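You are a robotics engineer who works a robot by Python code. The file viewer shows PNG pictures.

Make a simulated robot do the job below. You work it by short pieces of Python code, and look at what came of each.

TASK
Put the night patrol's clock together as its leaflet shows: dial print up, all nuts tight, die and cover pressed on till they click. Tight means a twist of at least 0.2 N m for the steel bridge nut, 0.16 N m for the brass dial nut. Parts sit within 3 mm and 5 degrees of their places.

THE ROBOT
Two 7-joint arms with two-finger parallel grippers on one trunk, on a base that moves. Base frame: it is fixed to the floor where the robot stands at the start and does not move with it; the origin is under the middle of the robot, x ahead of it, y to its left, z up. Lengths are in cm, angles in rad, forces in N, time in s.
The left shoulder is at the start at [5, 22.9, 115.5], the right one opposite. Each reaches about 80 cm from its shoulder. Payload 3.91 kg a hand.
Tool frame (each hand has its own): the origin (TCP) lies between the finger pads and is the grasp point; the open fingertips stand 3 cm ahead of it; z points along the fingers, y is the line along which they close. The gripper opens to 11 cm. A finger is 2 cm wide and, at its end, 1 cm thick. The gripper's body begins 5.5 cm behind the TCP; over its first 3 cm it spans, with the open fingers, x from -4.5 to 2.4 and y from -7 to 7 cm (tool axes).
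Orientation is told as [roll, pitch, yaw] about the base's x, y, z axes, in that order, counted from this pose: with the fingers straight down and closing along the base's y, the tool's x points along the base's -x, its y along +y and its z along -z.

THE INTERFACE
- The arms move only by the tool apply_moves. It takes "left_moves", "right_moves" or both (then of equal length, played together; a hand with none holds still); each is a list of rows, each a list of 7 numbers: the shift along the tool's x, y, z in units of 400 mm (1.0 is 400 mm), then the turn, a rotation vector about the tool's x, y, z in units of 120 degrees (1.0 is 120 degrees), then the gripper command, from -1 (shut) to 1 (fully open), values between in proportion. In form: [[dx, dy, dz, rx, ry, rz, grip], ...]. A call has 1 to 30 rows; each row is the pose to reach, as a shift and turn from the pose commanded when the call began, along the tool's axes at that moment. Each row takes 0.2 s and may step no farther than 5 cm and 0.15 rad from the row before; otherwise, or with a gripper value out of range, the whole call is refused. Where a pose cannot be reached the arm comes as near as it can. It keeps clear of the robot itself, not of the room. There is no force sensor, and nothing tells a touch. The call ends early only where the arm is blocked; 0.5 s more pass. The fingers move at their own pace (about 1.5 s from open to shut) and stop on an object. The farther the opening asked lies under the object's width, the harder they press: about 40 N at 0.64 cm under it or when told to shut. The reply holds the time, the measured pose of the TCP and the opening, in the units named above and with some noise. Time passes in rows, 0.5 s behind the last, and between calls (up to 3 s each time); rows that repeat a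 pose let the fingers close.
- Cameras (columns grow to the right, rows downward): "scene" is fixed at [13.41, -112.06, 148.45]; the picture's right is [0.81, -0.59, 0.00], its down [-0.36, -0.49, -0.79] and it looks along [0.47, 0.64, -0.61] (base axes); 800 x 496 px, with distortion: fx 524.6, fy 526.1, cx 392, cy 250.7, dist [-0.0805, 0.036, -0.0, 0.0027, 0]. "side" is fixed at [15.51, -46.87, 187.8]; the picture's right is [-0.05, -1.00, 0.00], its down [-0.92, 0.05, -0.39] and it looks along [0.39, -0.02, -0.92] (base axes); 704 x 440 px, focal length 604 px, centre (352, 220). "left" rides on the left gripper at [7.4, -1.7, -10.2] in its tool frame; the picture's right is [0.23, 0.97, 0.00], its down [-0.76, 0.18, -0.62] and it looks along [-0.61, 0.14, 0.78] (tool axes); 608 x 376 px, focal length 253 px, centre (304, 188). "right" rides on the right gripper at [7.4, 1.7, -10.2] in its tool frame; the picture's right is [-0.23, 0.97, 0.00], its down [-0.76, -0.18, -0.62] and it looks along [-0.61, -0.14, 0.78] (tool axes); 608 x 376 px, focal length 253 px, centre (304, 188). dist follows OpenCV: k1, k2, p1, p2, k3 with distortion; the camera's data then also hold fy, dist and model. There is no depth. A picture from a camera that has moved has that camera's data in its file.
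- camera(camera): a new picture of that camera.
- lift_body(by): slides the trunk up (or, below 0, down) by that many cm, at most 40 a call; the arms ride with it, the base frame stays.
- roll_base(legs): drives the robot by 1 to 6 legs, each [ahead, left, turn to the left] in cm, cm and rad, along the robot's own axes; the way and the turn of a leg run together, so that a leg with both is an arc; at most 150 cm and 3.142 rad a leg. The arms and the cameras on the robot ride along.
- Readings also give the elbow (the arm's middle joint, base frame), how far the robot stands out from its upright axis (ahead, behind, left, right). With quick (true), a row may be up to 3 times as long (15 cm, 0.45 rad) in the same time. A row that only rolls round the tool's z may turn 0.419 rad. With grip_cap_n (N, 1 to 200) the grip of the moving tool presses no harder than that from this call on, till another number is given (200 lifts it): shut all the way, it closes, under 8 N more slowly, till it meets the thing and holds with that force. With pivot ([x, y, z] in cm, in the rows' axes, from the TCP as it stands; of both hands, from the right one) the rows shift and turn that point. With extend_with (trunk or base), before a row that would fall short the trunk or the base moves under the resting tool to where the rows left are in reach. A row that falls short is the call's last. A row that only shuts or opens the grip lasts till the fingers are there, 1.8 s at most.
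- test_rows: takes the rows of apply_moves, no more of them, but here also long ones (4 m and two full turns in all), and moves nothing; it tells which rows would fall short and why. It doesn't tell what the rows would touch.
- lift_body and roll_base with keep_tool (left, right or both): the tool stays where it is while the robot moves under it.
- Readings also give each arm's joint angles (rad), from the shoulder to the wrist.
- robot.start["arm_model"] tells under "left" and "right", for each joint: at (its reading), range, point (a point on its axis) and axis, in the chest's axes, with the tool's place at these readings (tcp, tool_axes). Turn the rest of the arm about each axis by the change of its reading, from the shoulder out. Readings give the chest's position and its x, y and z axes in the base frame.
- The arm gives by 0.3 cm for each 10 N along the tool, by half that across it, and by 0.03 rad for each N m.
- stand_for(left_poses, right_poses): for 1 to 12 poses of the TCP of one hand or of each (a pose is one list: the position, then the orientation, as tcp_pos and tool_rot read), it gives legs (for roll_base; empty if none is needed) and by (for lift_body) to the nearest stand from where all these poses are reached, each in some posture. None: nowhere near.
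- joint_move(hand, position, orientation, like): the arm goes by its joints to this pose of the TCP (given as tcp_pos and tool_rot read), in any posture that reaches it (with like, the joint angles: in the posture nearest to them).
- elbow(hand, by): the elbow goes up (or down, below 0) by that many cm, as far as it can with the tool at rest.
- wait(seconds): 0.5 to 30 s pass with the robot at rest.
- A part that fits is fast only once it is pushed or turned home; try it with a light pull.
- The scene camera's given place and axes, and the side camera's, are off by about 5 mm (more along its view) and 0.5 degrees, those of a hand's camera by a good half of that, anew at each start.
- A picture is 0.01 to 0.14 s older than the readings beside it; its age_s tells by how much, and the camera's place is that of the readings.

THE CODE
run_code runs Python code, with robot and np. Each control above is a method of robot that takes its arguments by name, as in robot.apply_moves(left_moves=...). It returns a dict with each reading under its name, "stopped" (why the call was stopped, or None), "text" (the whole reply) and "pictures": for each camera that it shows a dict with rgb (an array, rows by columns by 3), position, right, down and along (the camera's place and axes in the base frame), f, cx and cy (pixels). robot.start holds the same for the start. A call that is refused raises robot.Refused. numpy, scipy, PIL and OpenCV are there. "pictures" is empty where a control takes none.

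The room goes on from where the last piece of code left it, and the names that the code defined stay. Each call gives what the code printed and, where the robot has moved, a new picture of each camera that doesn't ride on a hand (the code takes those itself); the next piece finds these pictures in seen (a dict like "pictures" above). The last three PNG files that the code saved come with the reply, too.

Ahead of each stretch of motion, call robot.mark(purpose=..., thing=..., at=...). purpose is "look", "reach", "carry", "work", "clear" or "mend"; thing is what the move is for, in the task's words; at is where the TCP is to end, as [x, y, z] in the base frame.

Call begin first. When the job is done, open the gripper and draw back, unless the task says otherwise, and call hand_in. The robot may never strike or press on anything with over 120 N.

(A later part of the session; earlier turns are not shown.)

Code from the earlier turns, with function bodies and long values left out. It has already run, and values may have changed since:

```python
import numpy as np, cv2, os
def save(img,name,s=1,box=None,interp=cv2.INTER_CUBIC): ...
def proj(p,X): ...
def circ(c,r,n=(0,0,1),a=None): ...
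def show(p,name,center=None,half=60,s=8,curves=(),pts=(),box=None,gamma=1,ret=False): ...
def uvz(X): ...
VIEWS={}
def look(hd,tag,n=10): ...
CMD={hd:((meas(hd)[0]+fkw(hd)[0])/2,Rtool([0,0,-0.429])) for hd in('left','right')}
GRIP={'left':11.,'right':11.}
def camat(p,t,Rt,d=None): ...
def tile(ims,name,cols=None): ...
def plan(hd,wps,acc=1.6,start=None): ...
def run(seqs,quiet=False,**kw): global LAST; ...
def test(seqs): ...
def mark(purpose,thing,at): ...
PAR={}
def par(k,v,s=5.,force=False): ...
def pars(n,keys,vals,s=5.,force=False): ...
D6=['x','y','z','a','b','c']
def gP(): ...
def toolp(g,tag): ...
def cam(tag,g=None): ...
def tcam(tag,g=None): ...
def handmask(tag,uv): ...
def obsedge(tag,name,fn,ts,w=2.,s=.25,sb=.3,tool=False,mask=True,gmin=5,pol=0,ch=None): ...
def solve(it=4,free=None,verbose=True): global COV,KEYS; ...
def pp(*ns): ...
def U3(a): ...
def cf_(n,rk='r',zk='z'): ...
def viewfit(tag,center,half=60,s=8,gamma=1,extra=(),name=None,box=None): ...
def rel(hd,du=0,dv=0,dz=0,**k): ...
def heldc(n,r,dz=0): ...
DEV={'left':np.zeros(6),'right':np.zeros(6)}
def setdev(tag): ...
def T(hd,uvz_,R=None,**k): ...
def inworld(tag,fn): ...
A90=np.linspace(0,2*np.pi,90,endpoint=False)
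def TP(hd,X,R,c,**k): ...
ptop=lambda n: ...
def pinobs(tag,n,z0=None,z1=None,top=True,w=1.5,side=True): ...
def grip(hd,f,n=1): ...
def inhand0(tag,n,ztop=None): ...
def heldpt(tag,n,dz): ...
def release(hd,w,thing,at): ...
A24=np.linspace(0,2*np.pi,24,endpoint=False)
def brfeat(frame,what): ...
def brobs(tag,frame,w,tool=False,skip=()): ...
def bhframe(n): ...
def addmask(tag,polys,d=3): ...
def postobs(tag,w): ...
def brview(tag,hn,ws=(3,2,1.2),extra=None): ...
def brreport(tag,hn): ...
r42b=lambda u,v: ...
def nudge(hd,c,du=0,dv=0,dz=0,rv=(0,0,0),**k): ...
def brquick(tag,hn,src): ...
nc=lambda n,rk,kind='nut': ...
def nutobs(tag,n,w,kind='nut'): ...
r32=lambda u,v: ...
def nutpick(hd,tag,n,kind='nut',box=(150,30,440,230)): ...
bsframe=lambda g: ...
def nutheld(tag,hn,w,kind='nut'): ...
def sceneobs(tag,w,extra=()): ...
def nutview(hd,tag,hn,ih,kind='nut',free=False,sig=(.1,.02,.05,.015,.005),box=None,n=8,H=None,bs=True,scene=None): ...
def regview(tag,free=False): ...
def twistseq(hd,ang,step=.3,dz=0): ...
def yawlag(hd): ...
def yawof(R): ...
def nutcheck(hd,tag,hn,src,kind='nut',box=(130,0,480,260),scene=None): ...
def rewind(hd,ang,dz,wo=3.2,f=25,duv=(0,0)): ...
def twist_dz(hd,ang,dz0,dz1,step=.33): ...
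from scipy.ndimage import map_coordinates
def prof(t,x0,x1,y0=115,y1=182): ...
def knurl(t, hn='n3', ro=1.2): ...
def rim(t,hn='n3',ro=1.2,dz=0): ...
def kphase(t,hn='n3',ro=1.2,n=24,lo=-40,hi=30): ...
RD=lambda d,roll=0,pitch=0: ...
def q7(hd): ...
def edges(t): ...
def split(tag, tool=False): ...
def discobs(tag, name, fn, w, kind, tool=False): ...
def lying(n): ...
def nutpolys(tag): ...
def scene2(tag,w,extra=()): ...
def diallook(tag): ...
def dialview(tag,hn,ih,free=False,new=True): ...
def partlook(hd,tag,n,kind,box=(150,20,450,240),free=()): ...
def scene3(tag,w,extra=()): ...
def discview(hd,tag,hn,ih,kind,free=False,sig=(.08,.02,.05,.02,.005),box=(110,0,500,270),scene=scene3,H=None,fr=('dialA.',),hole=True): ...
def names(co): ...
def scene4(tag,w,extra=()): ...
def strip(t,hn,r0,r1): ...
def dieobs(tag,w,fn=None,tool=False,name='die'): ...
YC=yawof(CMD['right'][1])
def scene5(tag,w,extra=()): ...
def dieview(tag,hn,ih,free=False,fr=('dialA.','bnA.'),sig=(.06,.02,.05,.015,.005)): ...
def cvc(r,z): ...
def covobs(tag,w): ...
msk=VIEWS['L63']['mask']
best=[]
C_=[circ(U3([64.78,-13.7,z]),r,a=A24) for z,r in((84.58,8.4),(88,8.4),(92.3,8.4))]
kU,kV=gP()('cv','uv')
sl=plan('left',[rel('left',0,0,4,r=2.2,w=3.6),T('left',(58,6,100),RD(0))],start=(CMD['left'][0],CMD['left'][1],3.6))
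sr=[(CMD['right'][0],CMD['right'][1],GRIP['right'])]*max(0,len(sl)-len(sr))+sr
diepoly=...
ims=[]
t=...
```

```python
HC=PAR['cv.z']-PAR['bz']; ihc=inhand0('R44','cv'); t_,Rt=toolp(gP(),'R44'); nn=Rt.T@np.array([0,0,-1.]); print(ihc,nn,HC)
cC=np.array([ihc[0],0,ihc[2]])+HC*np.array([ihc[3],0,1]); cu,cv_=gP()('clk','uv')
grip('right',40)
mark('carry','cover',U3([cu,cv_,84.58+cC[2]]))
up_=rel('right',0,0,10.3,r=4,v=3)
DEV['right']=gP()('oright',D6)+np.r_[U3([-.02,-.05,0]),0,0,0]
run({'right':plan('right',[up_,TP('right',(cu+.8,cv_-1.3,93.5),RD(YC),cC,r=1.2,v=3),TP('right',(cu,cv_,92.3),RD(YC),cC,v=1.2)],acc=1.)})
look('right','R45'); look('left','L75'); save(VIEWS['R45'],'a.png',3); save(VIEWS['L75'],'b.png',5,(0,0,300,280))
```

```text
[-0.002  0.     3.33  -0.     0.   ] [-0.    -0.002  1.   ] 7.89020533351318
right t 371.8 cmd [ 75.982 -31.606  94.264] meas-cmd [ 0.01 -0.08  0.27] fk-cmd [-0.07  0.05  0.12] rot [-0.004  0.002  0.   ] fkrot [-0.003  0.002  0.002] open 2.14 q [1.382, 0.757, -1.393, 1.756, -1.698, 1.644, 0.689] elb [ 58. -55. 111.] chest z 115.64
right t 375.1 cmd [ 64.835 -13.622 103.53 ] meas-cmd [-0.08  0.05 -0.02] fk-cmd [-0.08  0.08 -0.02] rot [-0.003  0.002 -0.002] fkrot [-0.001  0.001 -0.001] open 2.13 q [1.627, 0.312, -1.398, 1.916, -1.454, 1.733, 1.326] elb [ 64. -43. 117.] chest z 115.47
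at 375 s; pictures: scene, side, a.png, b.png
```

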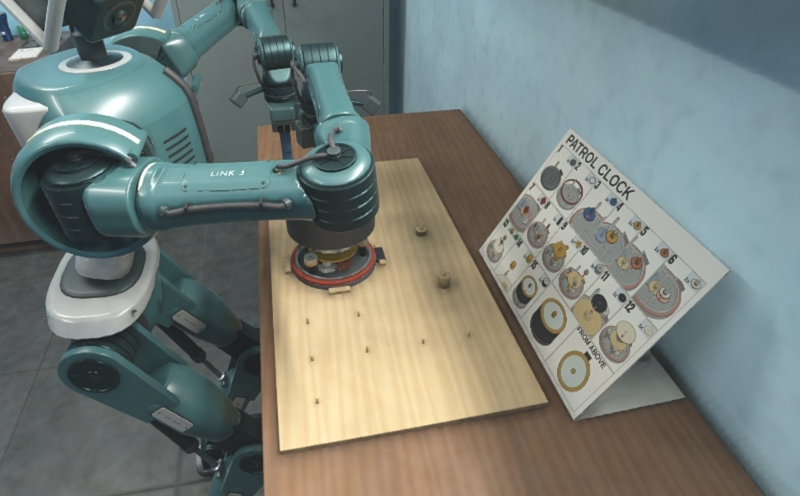

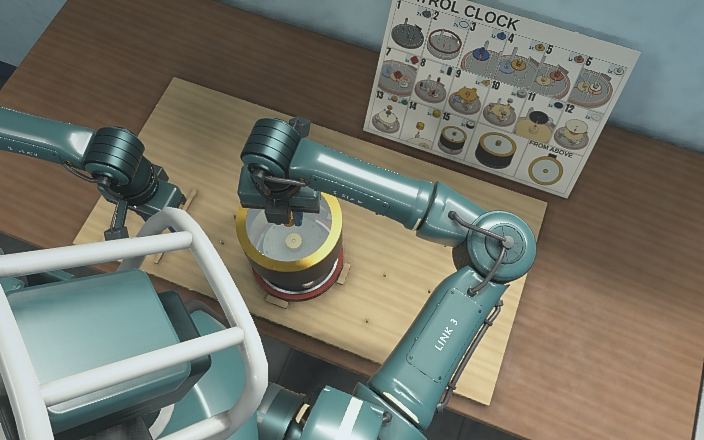

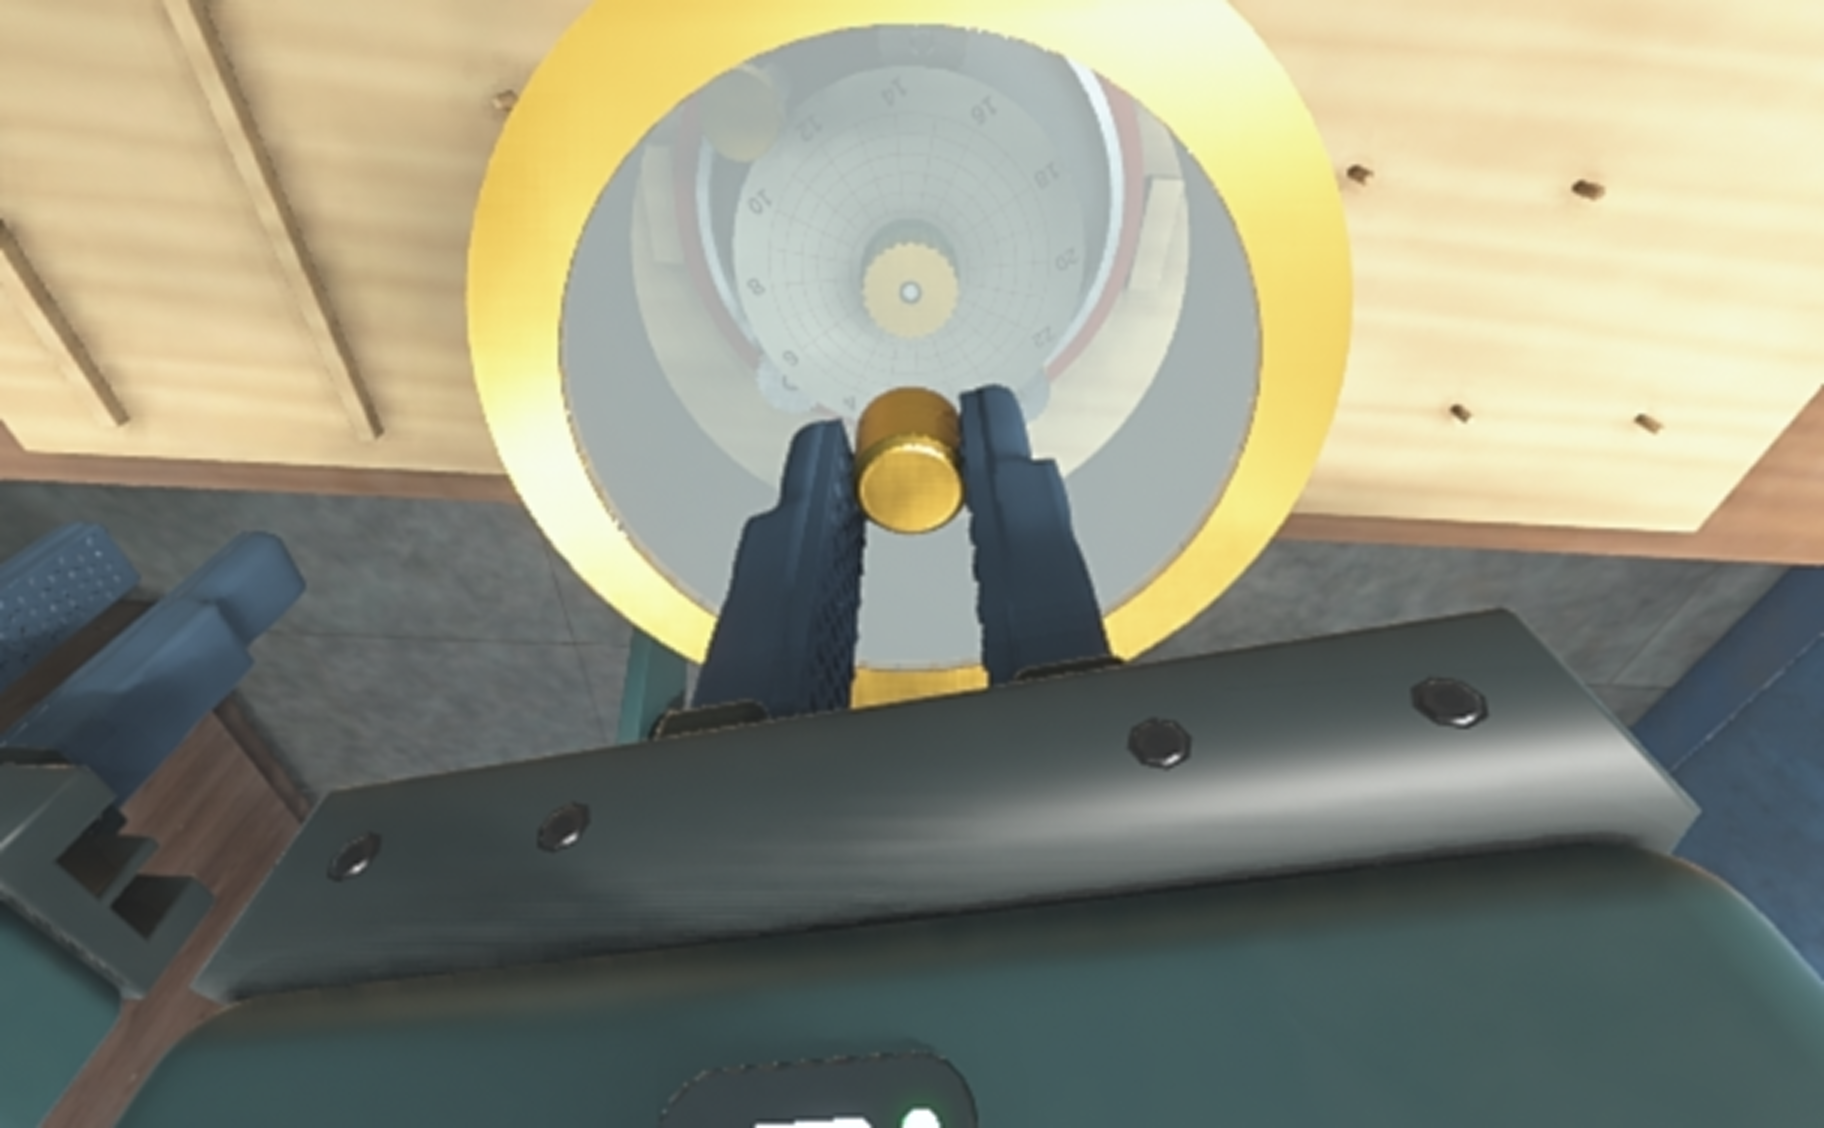

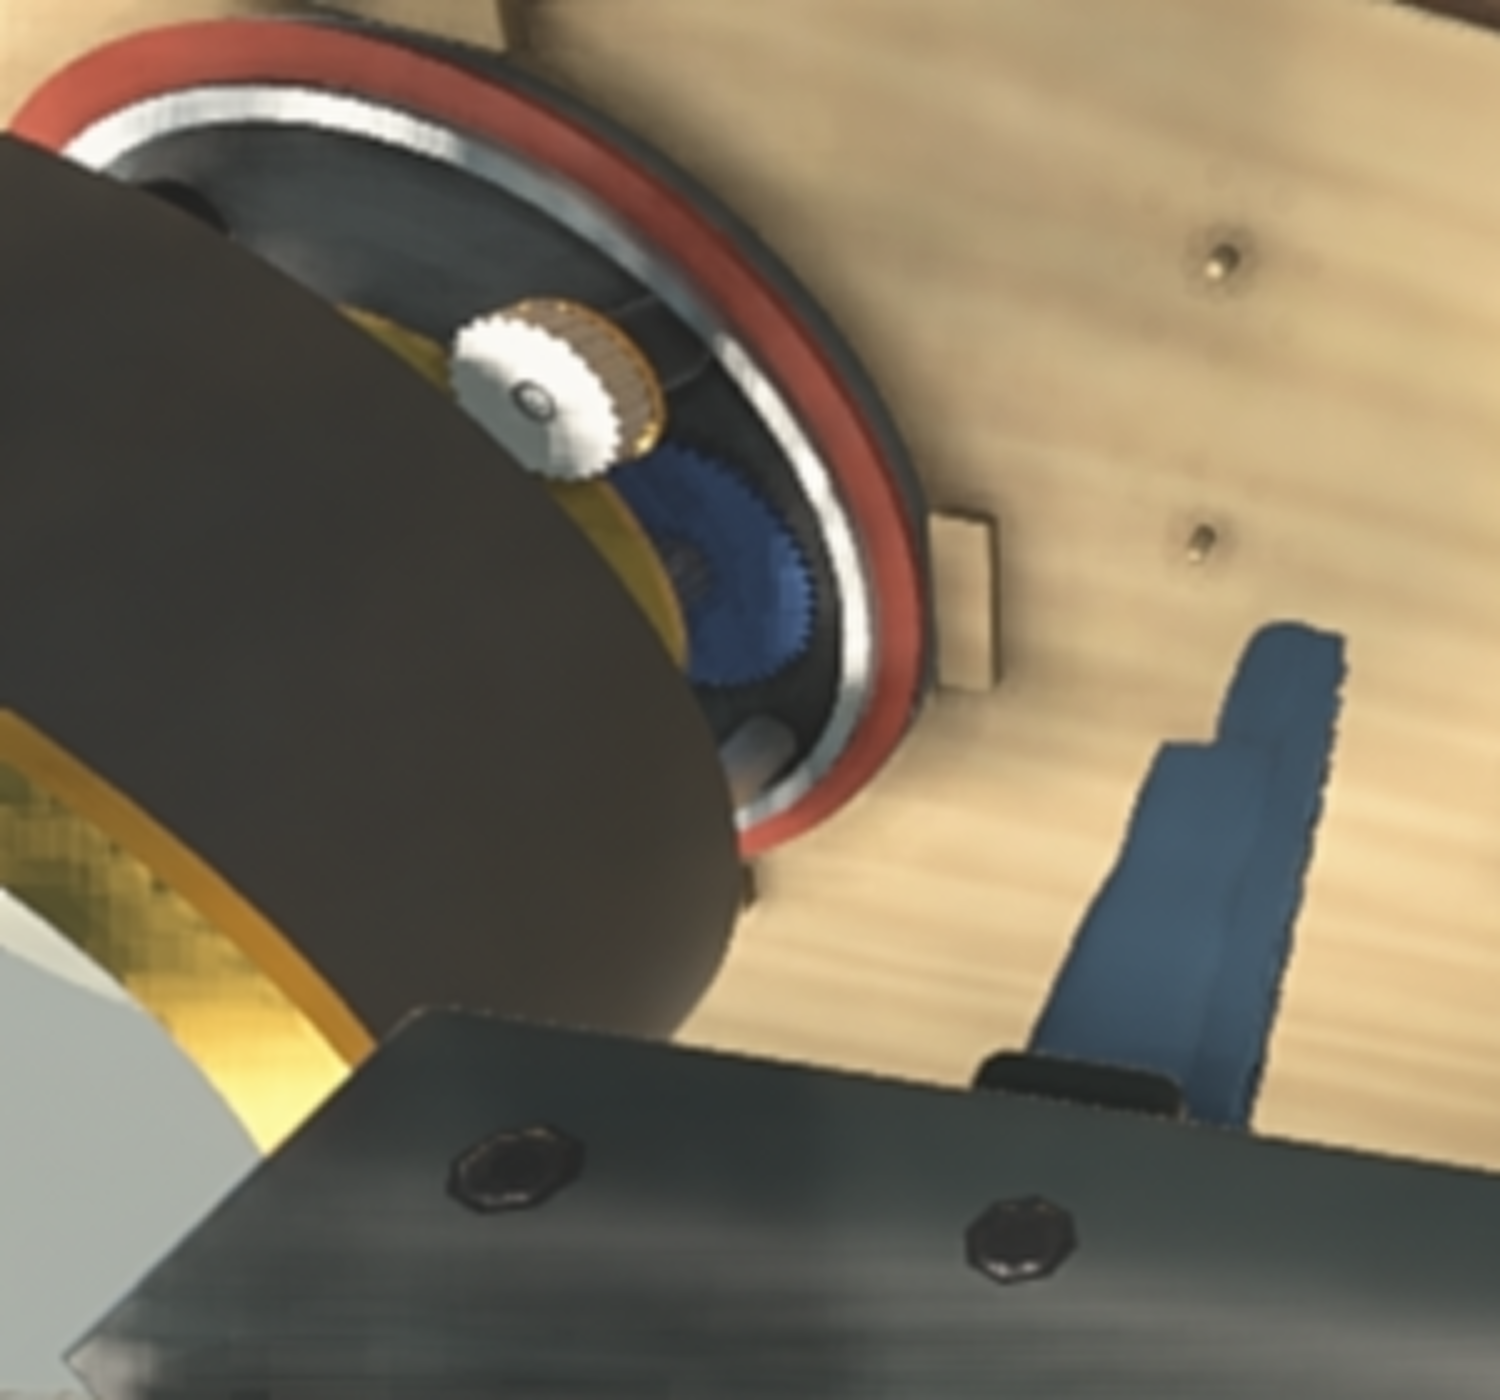

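```python
par('cv.rb',7.67,.04,True); par('cv.rw',8.35,.06,True); par('cv.H',HC,.04,True)
def covview(tr,tl,hn,ih,free=False,new=True,fr=(),sig=(.05,.03,.08,.01,.006)):
    if new: look('right',tr,12); look('left',tl,10)
    regview(tr,free); regview(tl); pars(hn,'xyzab',ih,list(sig),True)
    ro=heldc(hn,lambda g:g('cv.ro')); ri=heldc(hn,lambda g:g('cv.ri')); rb=heldc(hn,lambda g:g('cv.rb'),lambda g:g('cv.H')); rw=heldc(hn,lambda g:g('cv.rw'),lambda g:g('cv.H'))
    for w in(3,2,1.2):
        g=gP(); tc=tcam(tr); handmask(tr,np.zeros((1,2))); old=VIEWS[tr]['mask'].copy()
        obsedge(tr,'hro',ro,A90,w,tool=True); obsedge(tr,'hri',ri,A90,w,tool=True)
        def inside(polys):
            m=np.ones((376,608),np.uint8)
            for P_ in polys:
                k=np.zeros((376,608),np.uint8); cv2.fillConvexPoly(k,cv2.convexHull(np.round(P_).astype(np.int32)),1); m&=cv2.erode(k,np.ones((7,7),np.uint8))
            return 1-m
        VIEWS[tr]['mask']=old|inside([proj(tc,ri(g,A90))]); addmask(tr,[proj(tc,np.r_[heldc(hn,1.15)(g,A24),heldc(hn,1.15,-1.8)(g,A24)])],2)
        obsedge(tr,'hrb',rb,A90,w,tool=True,gmin=1.5)
        VIEWS[tr]['mask']|=inside([proj(tc,rb(g,A90))]); ct=cam(tr)
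        obsedge(tr,'bnAo',nc('bnA','ro','bn'),A90,w,s=.5,gmin=2); obsedge(tr,'arb',lambda g,a:circ(ptop('arbor')(g),g('pin.rt'),(0,0,1),a),A24,min(w,1.5),s=.3,sb=.5,gmin=3)
        addmask(tr,[diepoly(tr)],2); obsedge(tr,'dialAo',lying('dialA')(lambda g:g('dl.ro'),0),A90,w,gmin=2)
        addmask(tr,[proj(ct,circ(U3(g('dialA','uvz')),5.45))]+nutpolys(tr),2)
        obsedge(tr,'wallri',cf_('clk','ri','zw'),A90,w,gmin=2);obsedge(tr,'wallro',cf_('clk','ro','zw'),A90,w,gmin=2)
        VIEWS[tr]['mask']=old
        # left camera
        cl=cam(tl); W_=inworld(tr,rw); X=W_(g,A90); near=((X-X.mean(0))[:,:2]*(cl['position']-X)[:,:2]).sum(1)>8
        obsedge(tl,'crim',W_,A90[near],w,gmin=4)
        oldl=addmask(tl,[proj(cl,np.r_[X,inworld(tr,ro)(g,A90)])],3)
        obsedge(tl,'gask',lambda g,a:circ(U3([*g('gk','uv'),g('gk.z')]),g('gk.r'),(0,0,1),a),A90,w,gmin=4)
        pinobs(tl,'stL',top=True,w=w,side=False); addmask(tl,nutpolys(tl),2)
        obsedge(tl,'wallri',cf_('clk','ri','zw'),A90,w);obsedge(tl,'wallro',cf_('clk','ro','zw'),A90,w); VIEWS[tl]['mask']=oldl
        solve(2,free=['v'+tr+'.','v'+tl+'.',hn+'.',*fr],verbose=False)
    pp(hn); setdev(tr); c,X=heldpt(tr,hn,PAR['cv.H']); t_,Rt=toolp(gP(),tr); ax=uvz(-Rt@np.array([*gP()(hn,'ab'),1])); print('bottom',X,'axis',ax,'clk',gP()('clk','uv'),'v'+tl,gP()('v'+tl,D6))
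    viewfit(tr,None,s=5,box=(140,0,470,240),name='a.png'); viewfit(tl,None,s=5,box=(0,0,260,230),name='b.png'); return c,X,ax
pars('gk','uvzr',[*gP()('clk','uv'),84.58,8.38],[.08,.08,.05,.05],True)
for w in(3,2,1.2):
    oldl=addmask('L74',[proj(cam('L74'),circ(U3(gP()('dialA','uvz')),5.45))],3); obsedge('L74','gask',lambda g,a:circ(U3([*g('gk','uv'),g('gk.z')]),g('gk.r'),(0,0,1),a),A90,w,gmin=4); VIEWS['L74']['mask']=oldl
    solve(2,free=['gk.'],verbose=False)
pp('gk')
cC,X,ax=covview('R45','L75','hc',ihc,new=False,fr=('cv.rw','cv.rb'))
pp('cv')
```

```text
gk u=64.762(0.026) v=-13.688(0.034) z=84.580(0.043) r=8.375(0.026)
hc x=0.005(0.008) y=0.010(0.006) z=3.263(0.020) a=-0.003(0.002) b=-0.004(0.001)
dev right [-0.009 -0.058  0.05 ] [-0.001  0.001 -0.001] true [ 64.826 -13.681 103.581]
bottom [ 64.796 -13.692  92.427] axis [ 0.004 -0.001  1.   ] clk [ 64.761 -13.685] vL75 [ 0.06  -0.044 -0.012 -0.002  0.003 -0.001]
cv u=75.949(-1.000) v=-31.749(-1.000) z=91.088(-1.000) ro=8.353(-1.000) ri=6.786(-1.000) kr=1.091(-1.000) kz=92.701(-1.000) gz=91.058(-1.000) rb=7.650(0.022) rw=8.295(0.027) H=7.890(-1.000)
at 375 s; pictures: a.png, b.png
```

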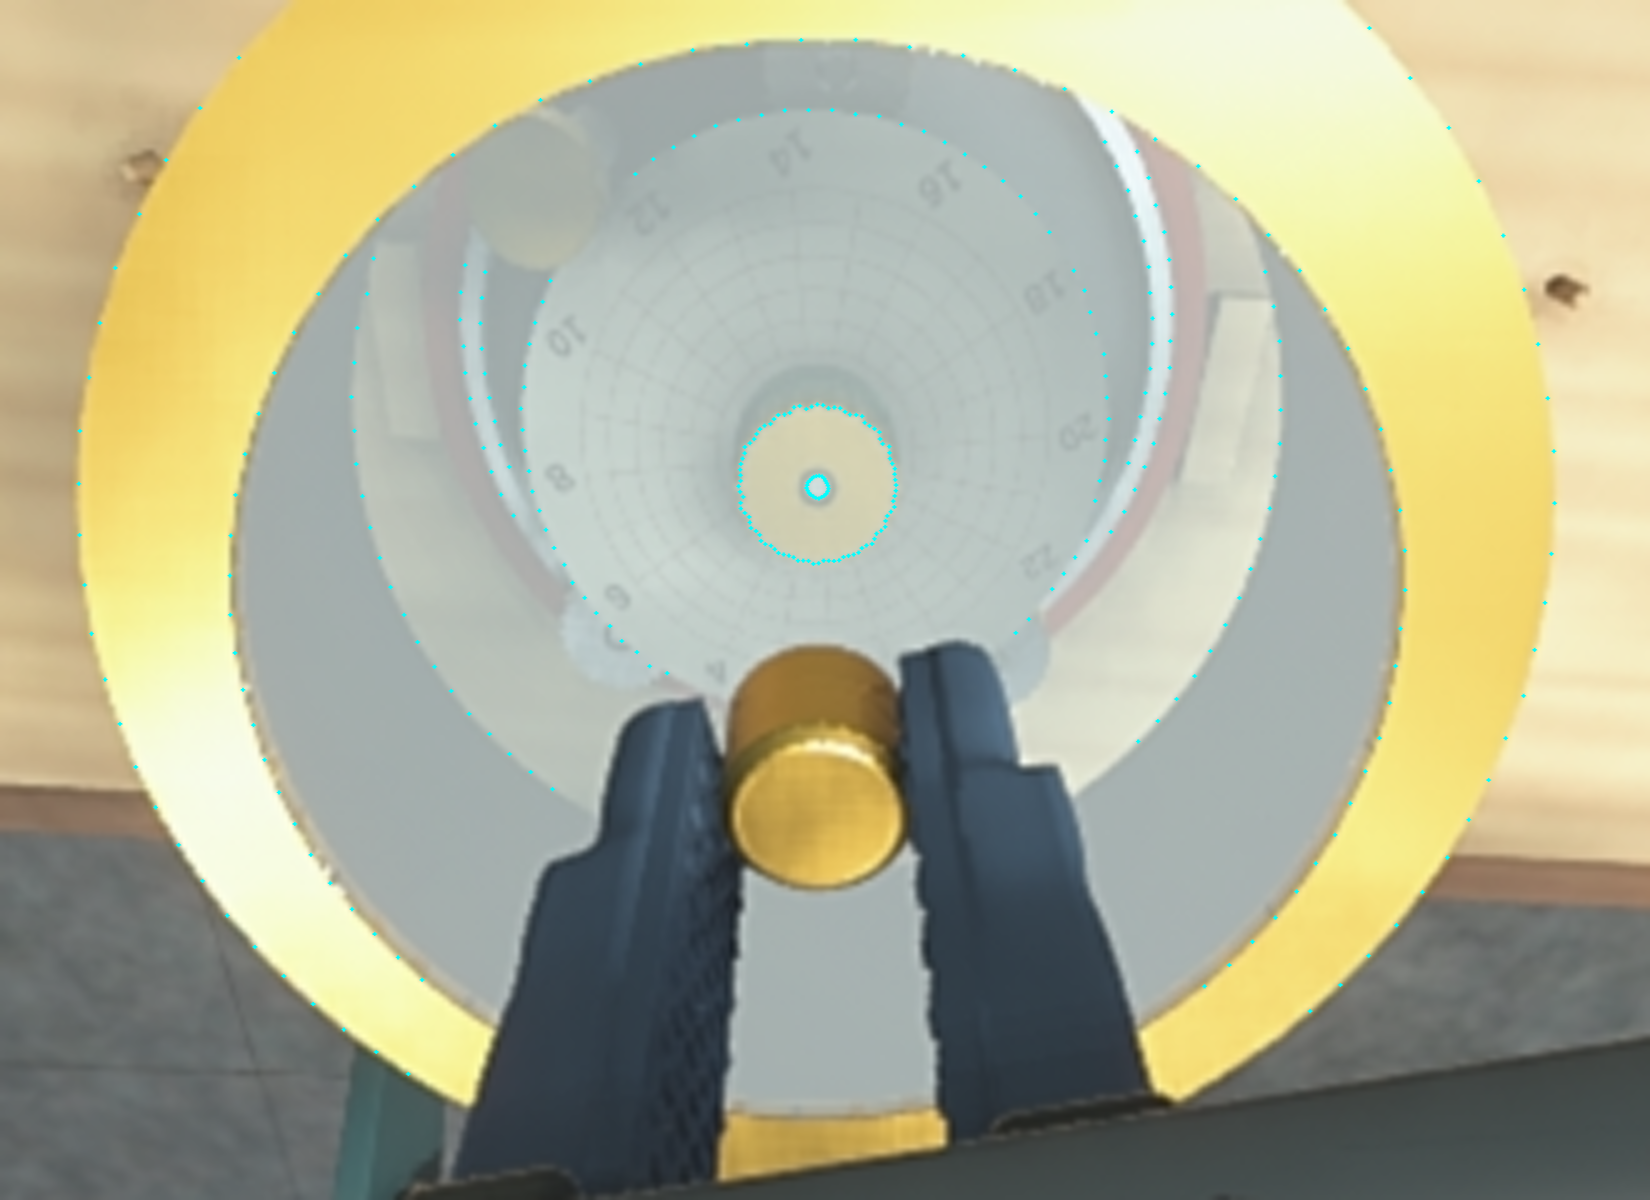

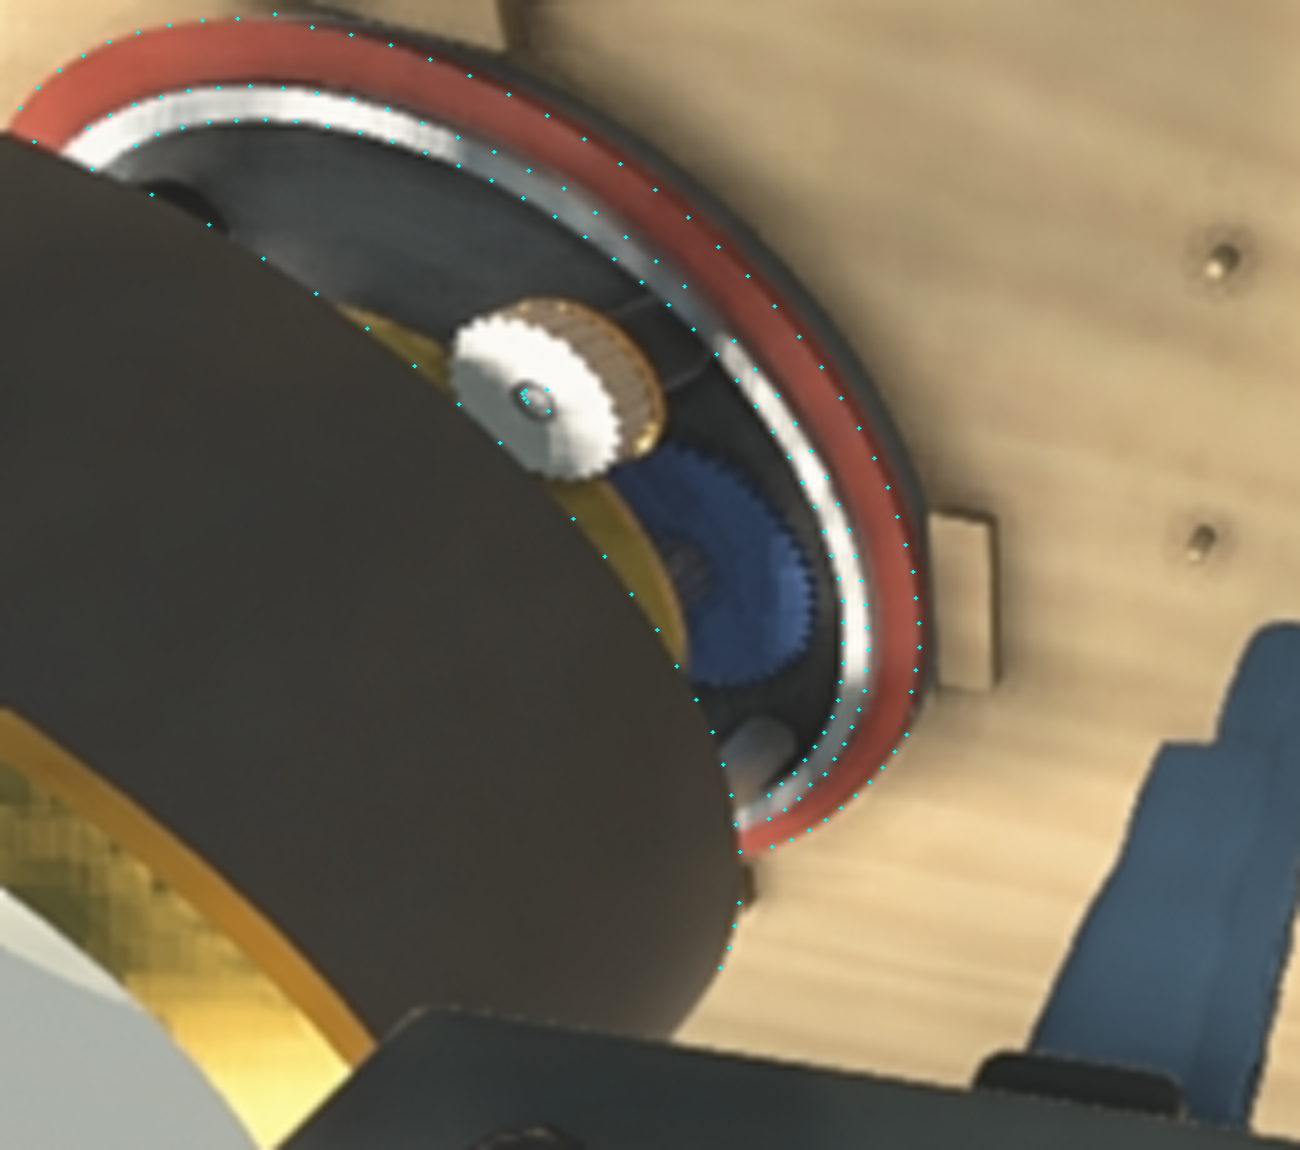

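```python
e=gP()('clk','uv')-X[:2]
run({'right':plan('right',[rel('right',e[0],e[1],85.7-X[2],v=1.)],acc=.6)})
cC,X,ax=covview('R46','L76','hc2',gP()('hc','xyzab'),sig=(.03,.02,.03,.005,.004))
```

```text
right t 377.2 cmd [ 64.8   -13.616  96.803] meas-cmd [ 0.1  -0.03  0.09] fk-cmd [ 0.05  0.02 -0.13] rot [-0.001  0.    -0.002] fkrot [-0.002  0.002 -0.002] open 2.13 q [1.513, 0.326, -1.506, 1.941, -1.604, 1.637, 1.321] elb [ 64. -43. 114.] chest z 115.47
hc2 x=-0.004(0.007) y=0.016(0.005) z=3.267(0.017) a=0.002(0.002) b=-0.004(0.001)
dev right [ 0.097 -0.053  0.003] [-0.001 -0.    -0.001] true [ 64.896 -13.669  96.806]
bottom [ 64.901 -13.671  85.649] axis [-0.    -0.003  1.   ] clk [ 64.761 -13.685] vL76 [ 0.095 -0.045 -0.055 -0.001  0.004 -0.001]
at 377 s; pictures: scene, side, a.png, b.png
```

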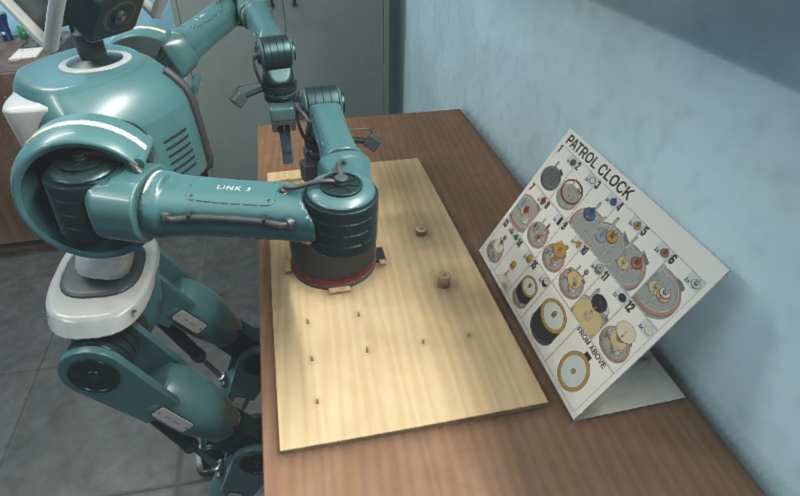

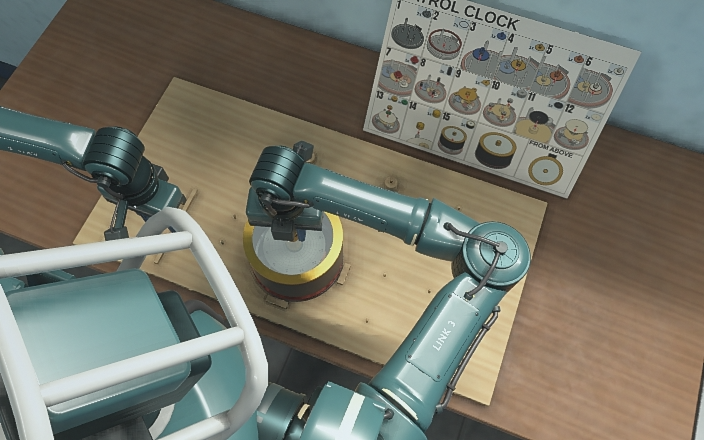

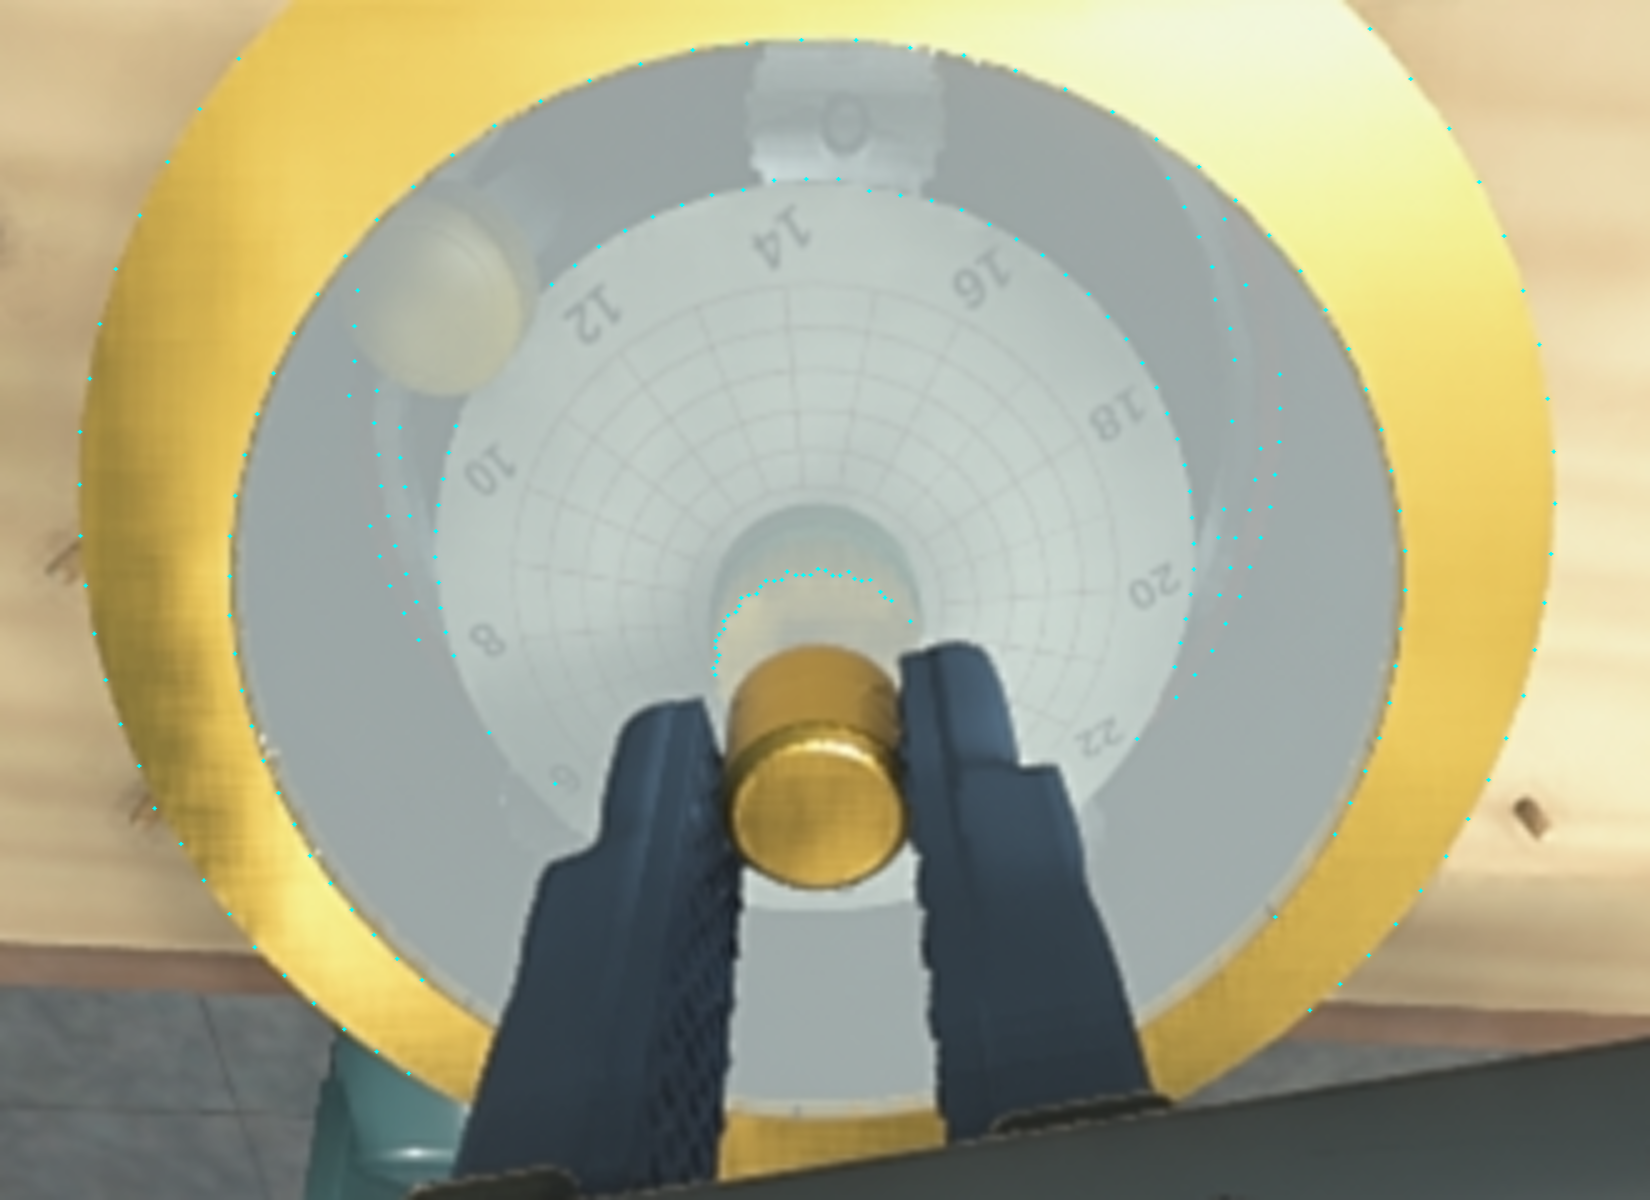

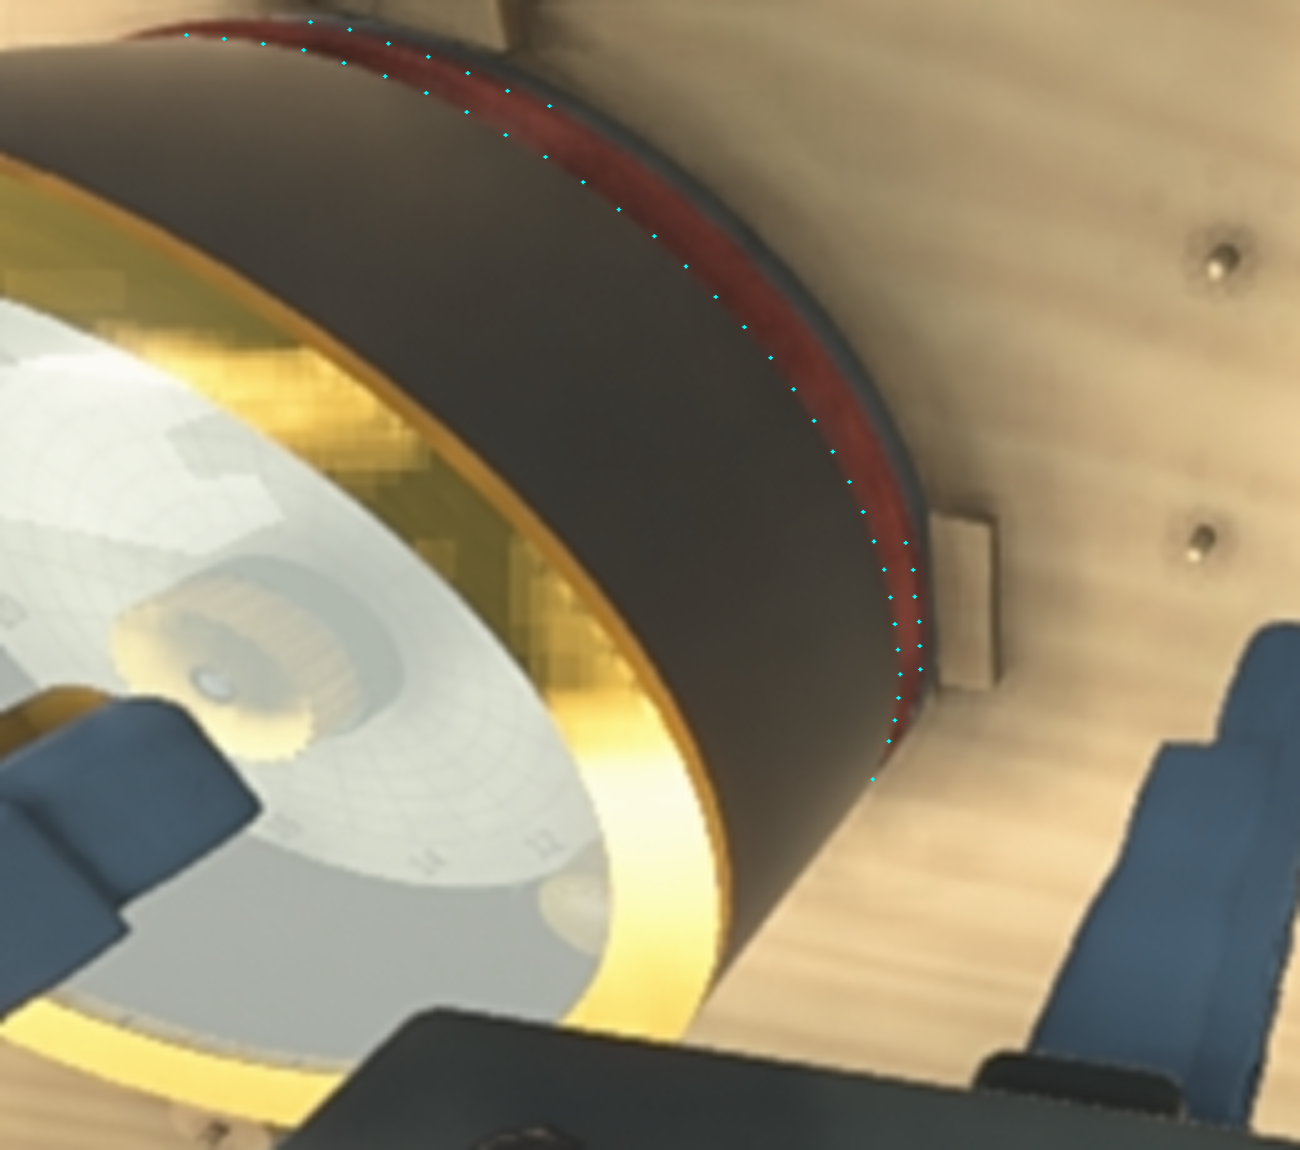

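```python
e=.85*(gP()('clk','uv')-X[:2])
run({'right':plan('right',[rel('right',e[0],e[1],-.25,v=.25,r=0),rel('right',e[0],e[1],84.55-X[2],v=.3)])})
cC,X,ax=covview('R47','L77','hc3',gP()('hc','xyzab'),free=True,sig=(.03,.02,.04,.01,.004))
```

```text
right t 378.2 cmd [ 64.68  -13.628  95.704] meas-cmd [-0.03  0.    0.29] fk-cmd [ 0.   -0.    0.28] rot [-0.003  0.001 -0.002] fkrot [-0.004 -0.002 -0.001] open 2.13 q [1.501, 0.328, -1.518, 1.948, -1.623, 1.627, 1.325] elb [ 64. -44. 113.] chest z 115.49
hc3 x=-0.004(0.008) y=0.009(0.005) z=3.275(0.019) a=0.002(0.002) b=-0.002(0.001)
dev right [ 0.03  -0.092  0.326] [-0.004 -0.001 -0.001] true [ 64.711 -13.72   96.03 ]
bottom [ 64.742 -13.749  84.865] axis [-0.003  0.001  1.   ] clk [ 64.761 -13.685] vL77 [ 0.031 -0.027 -0.03  -0.001  0.003 -0.001]
at 378 s; pictures: scene, side, a.png, b.png
```

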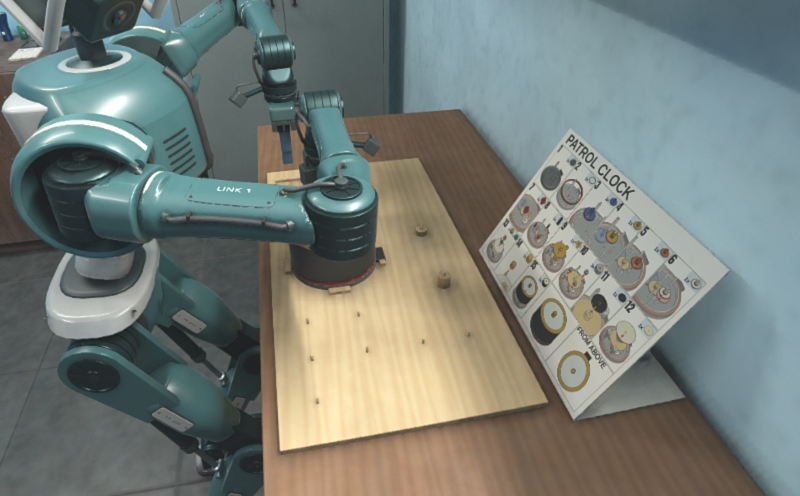

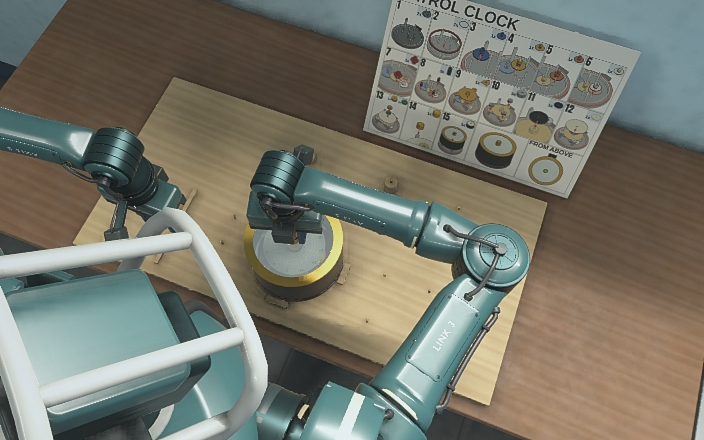

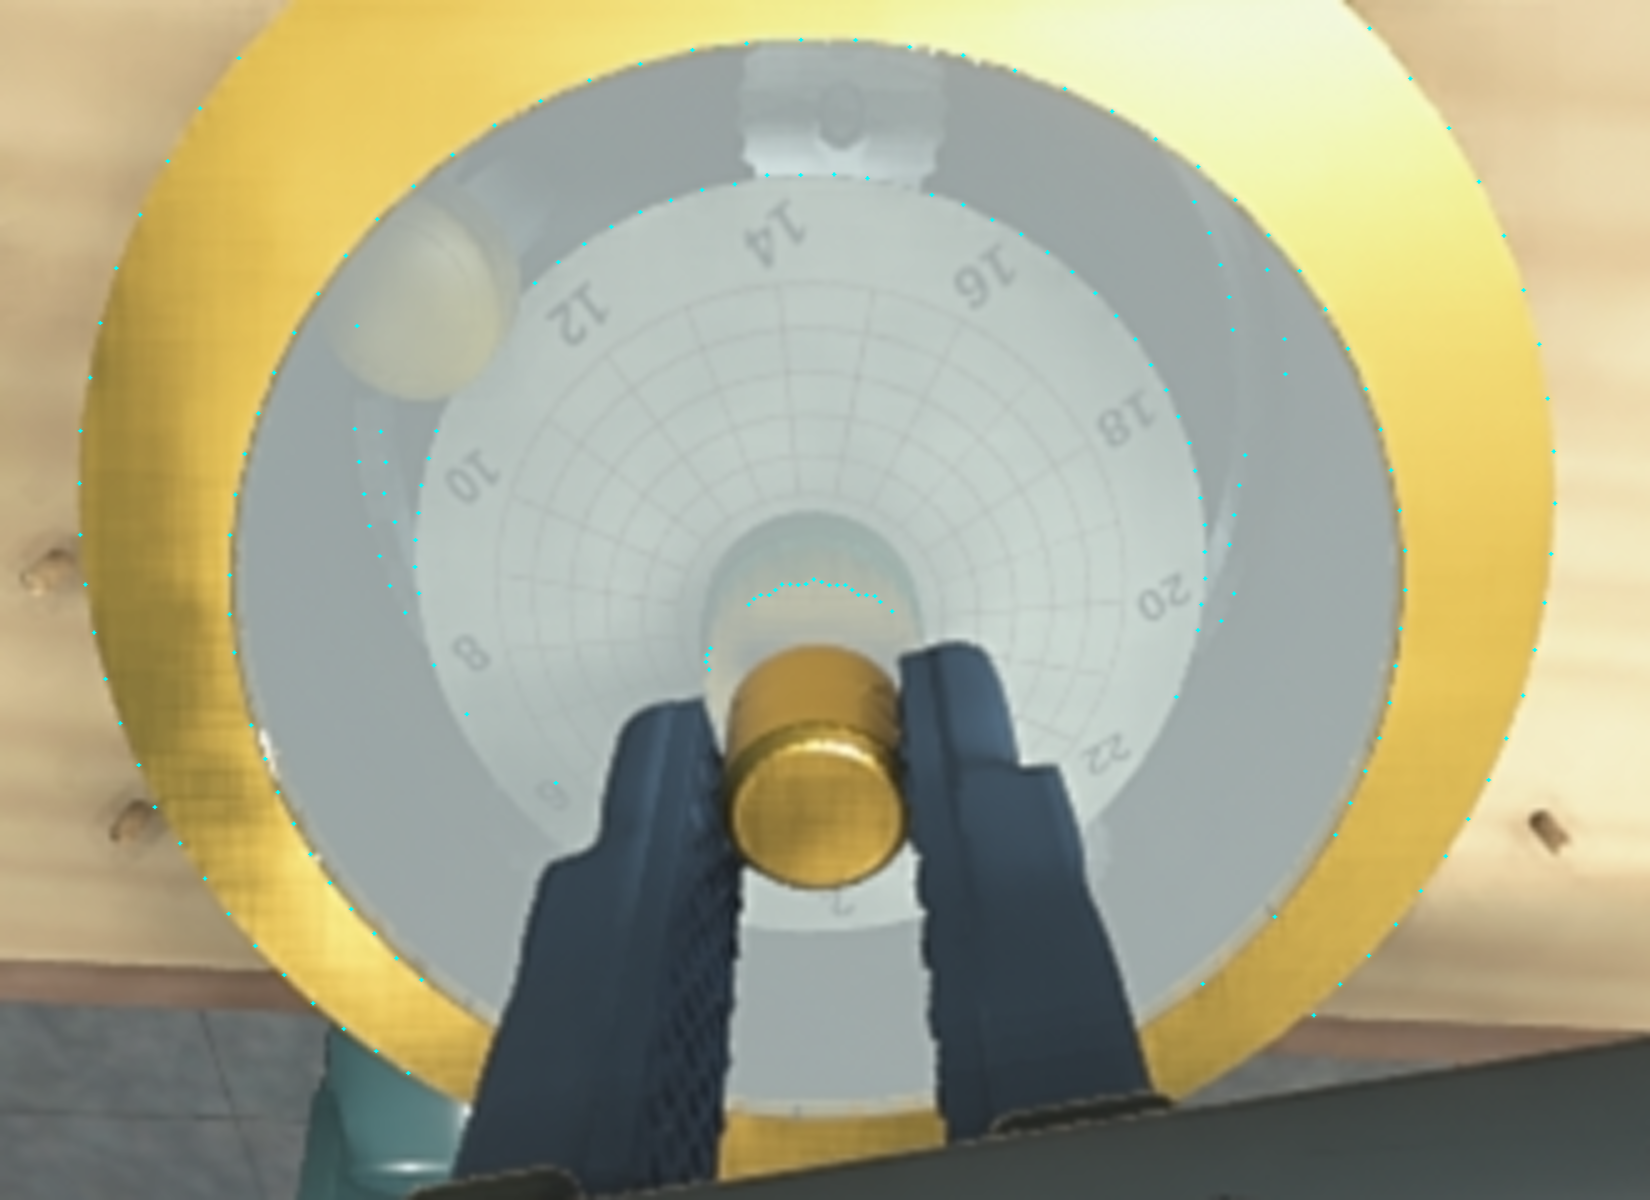

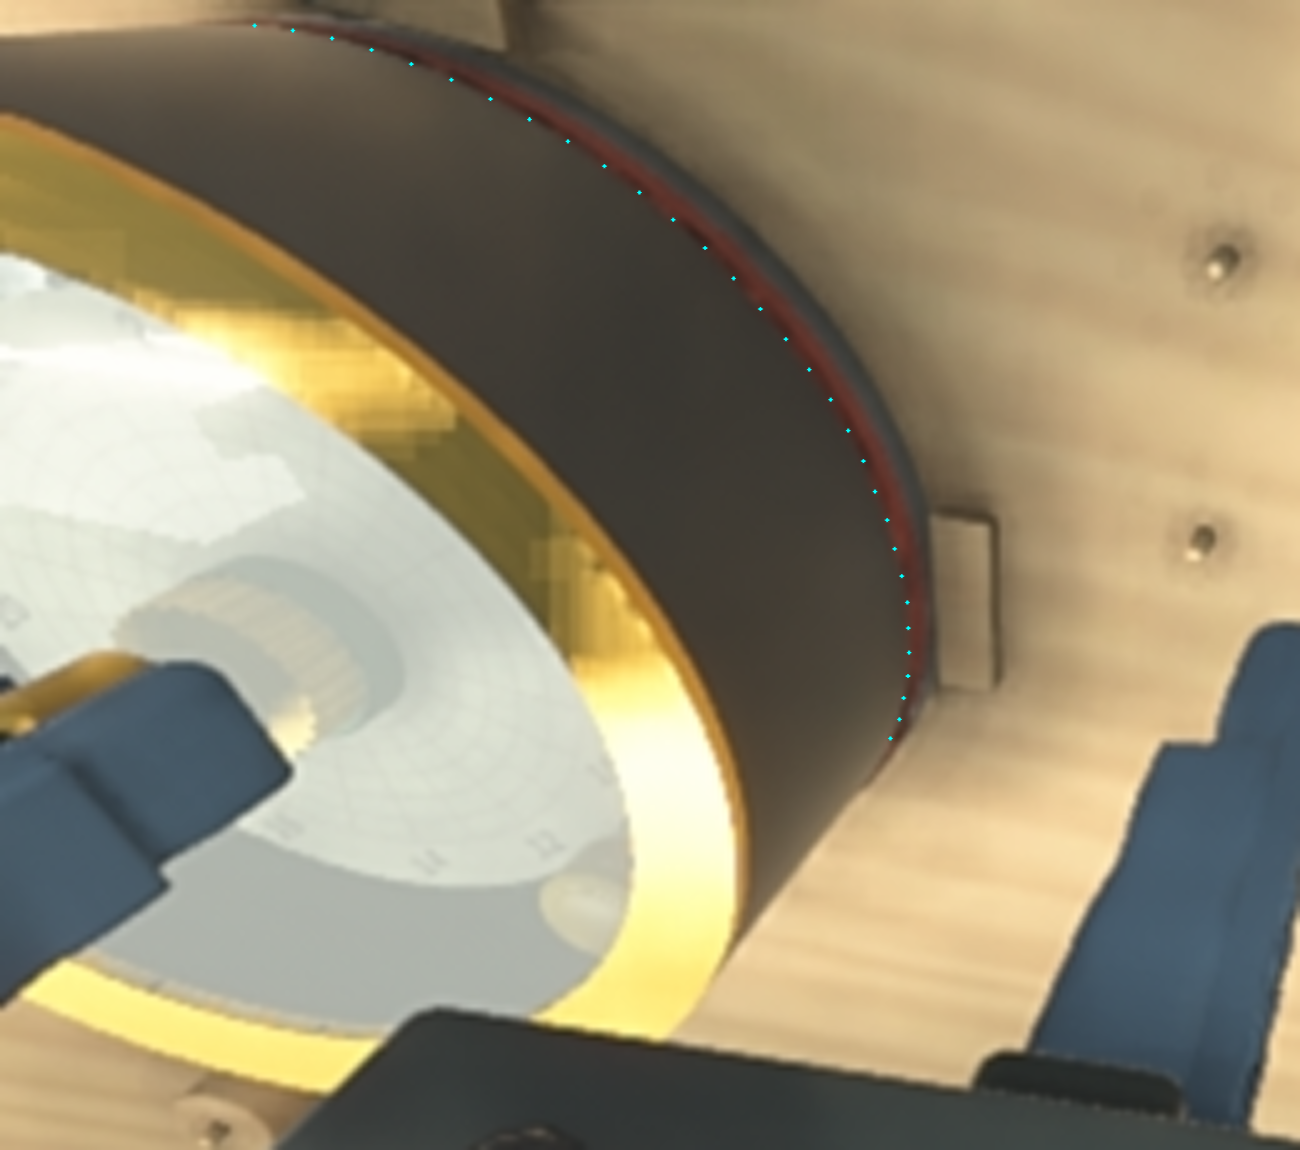

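```python
mark('work','cover',U3([64.76,-13.69,95.75]))
run({'right':plan('right',[rel('right',.01,.04,-1.0,v=.25)])})
cC,X,ax=covview('R48','L78','hc4',gP()('hc','xyzab'),free=True,sig=(.03,.02,.2,.01,.004))
```

```text
right t 379.5 cmd [ 64.69  -13.588  94.704] meas-cmd [ 0.08 -0.11  1.13] fk-cmd [-0.02 -0.02  1.19] rot [-0.001 -0.004 -0.004] fkrot [-0.    -0.004 -0.003] open 2.13 q [1.496, 0.328, -1.518, 1.944, -1.628, 1.623, 1.323] elb [ 64. -44. 114.] chest z 115.52
hc4 x=-0.001(0.008) y=0.018(0.006) z=3.325(0.022) a=-0.001(0.002) b=-0.003(0.001)
dev right [ 0.04  -0.106  1.22 ] [-0.001 -0.004 -0.003] true [ 64.73  -13.694  95.924]
bottom [ 64.75  -13.694  84.709] axis [-0.001 -0.002  1.   ] clk [ 64.761 -13.685] vL78 [-0.043  0.01  -0.042 -0.001  0.002 -0.001]
at 380 s; pictures: scene, side, a.png, b.png
```

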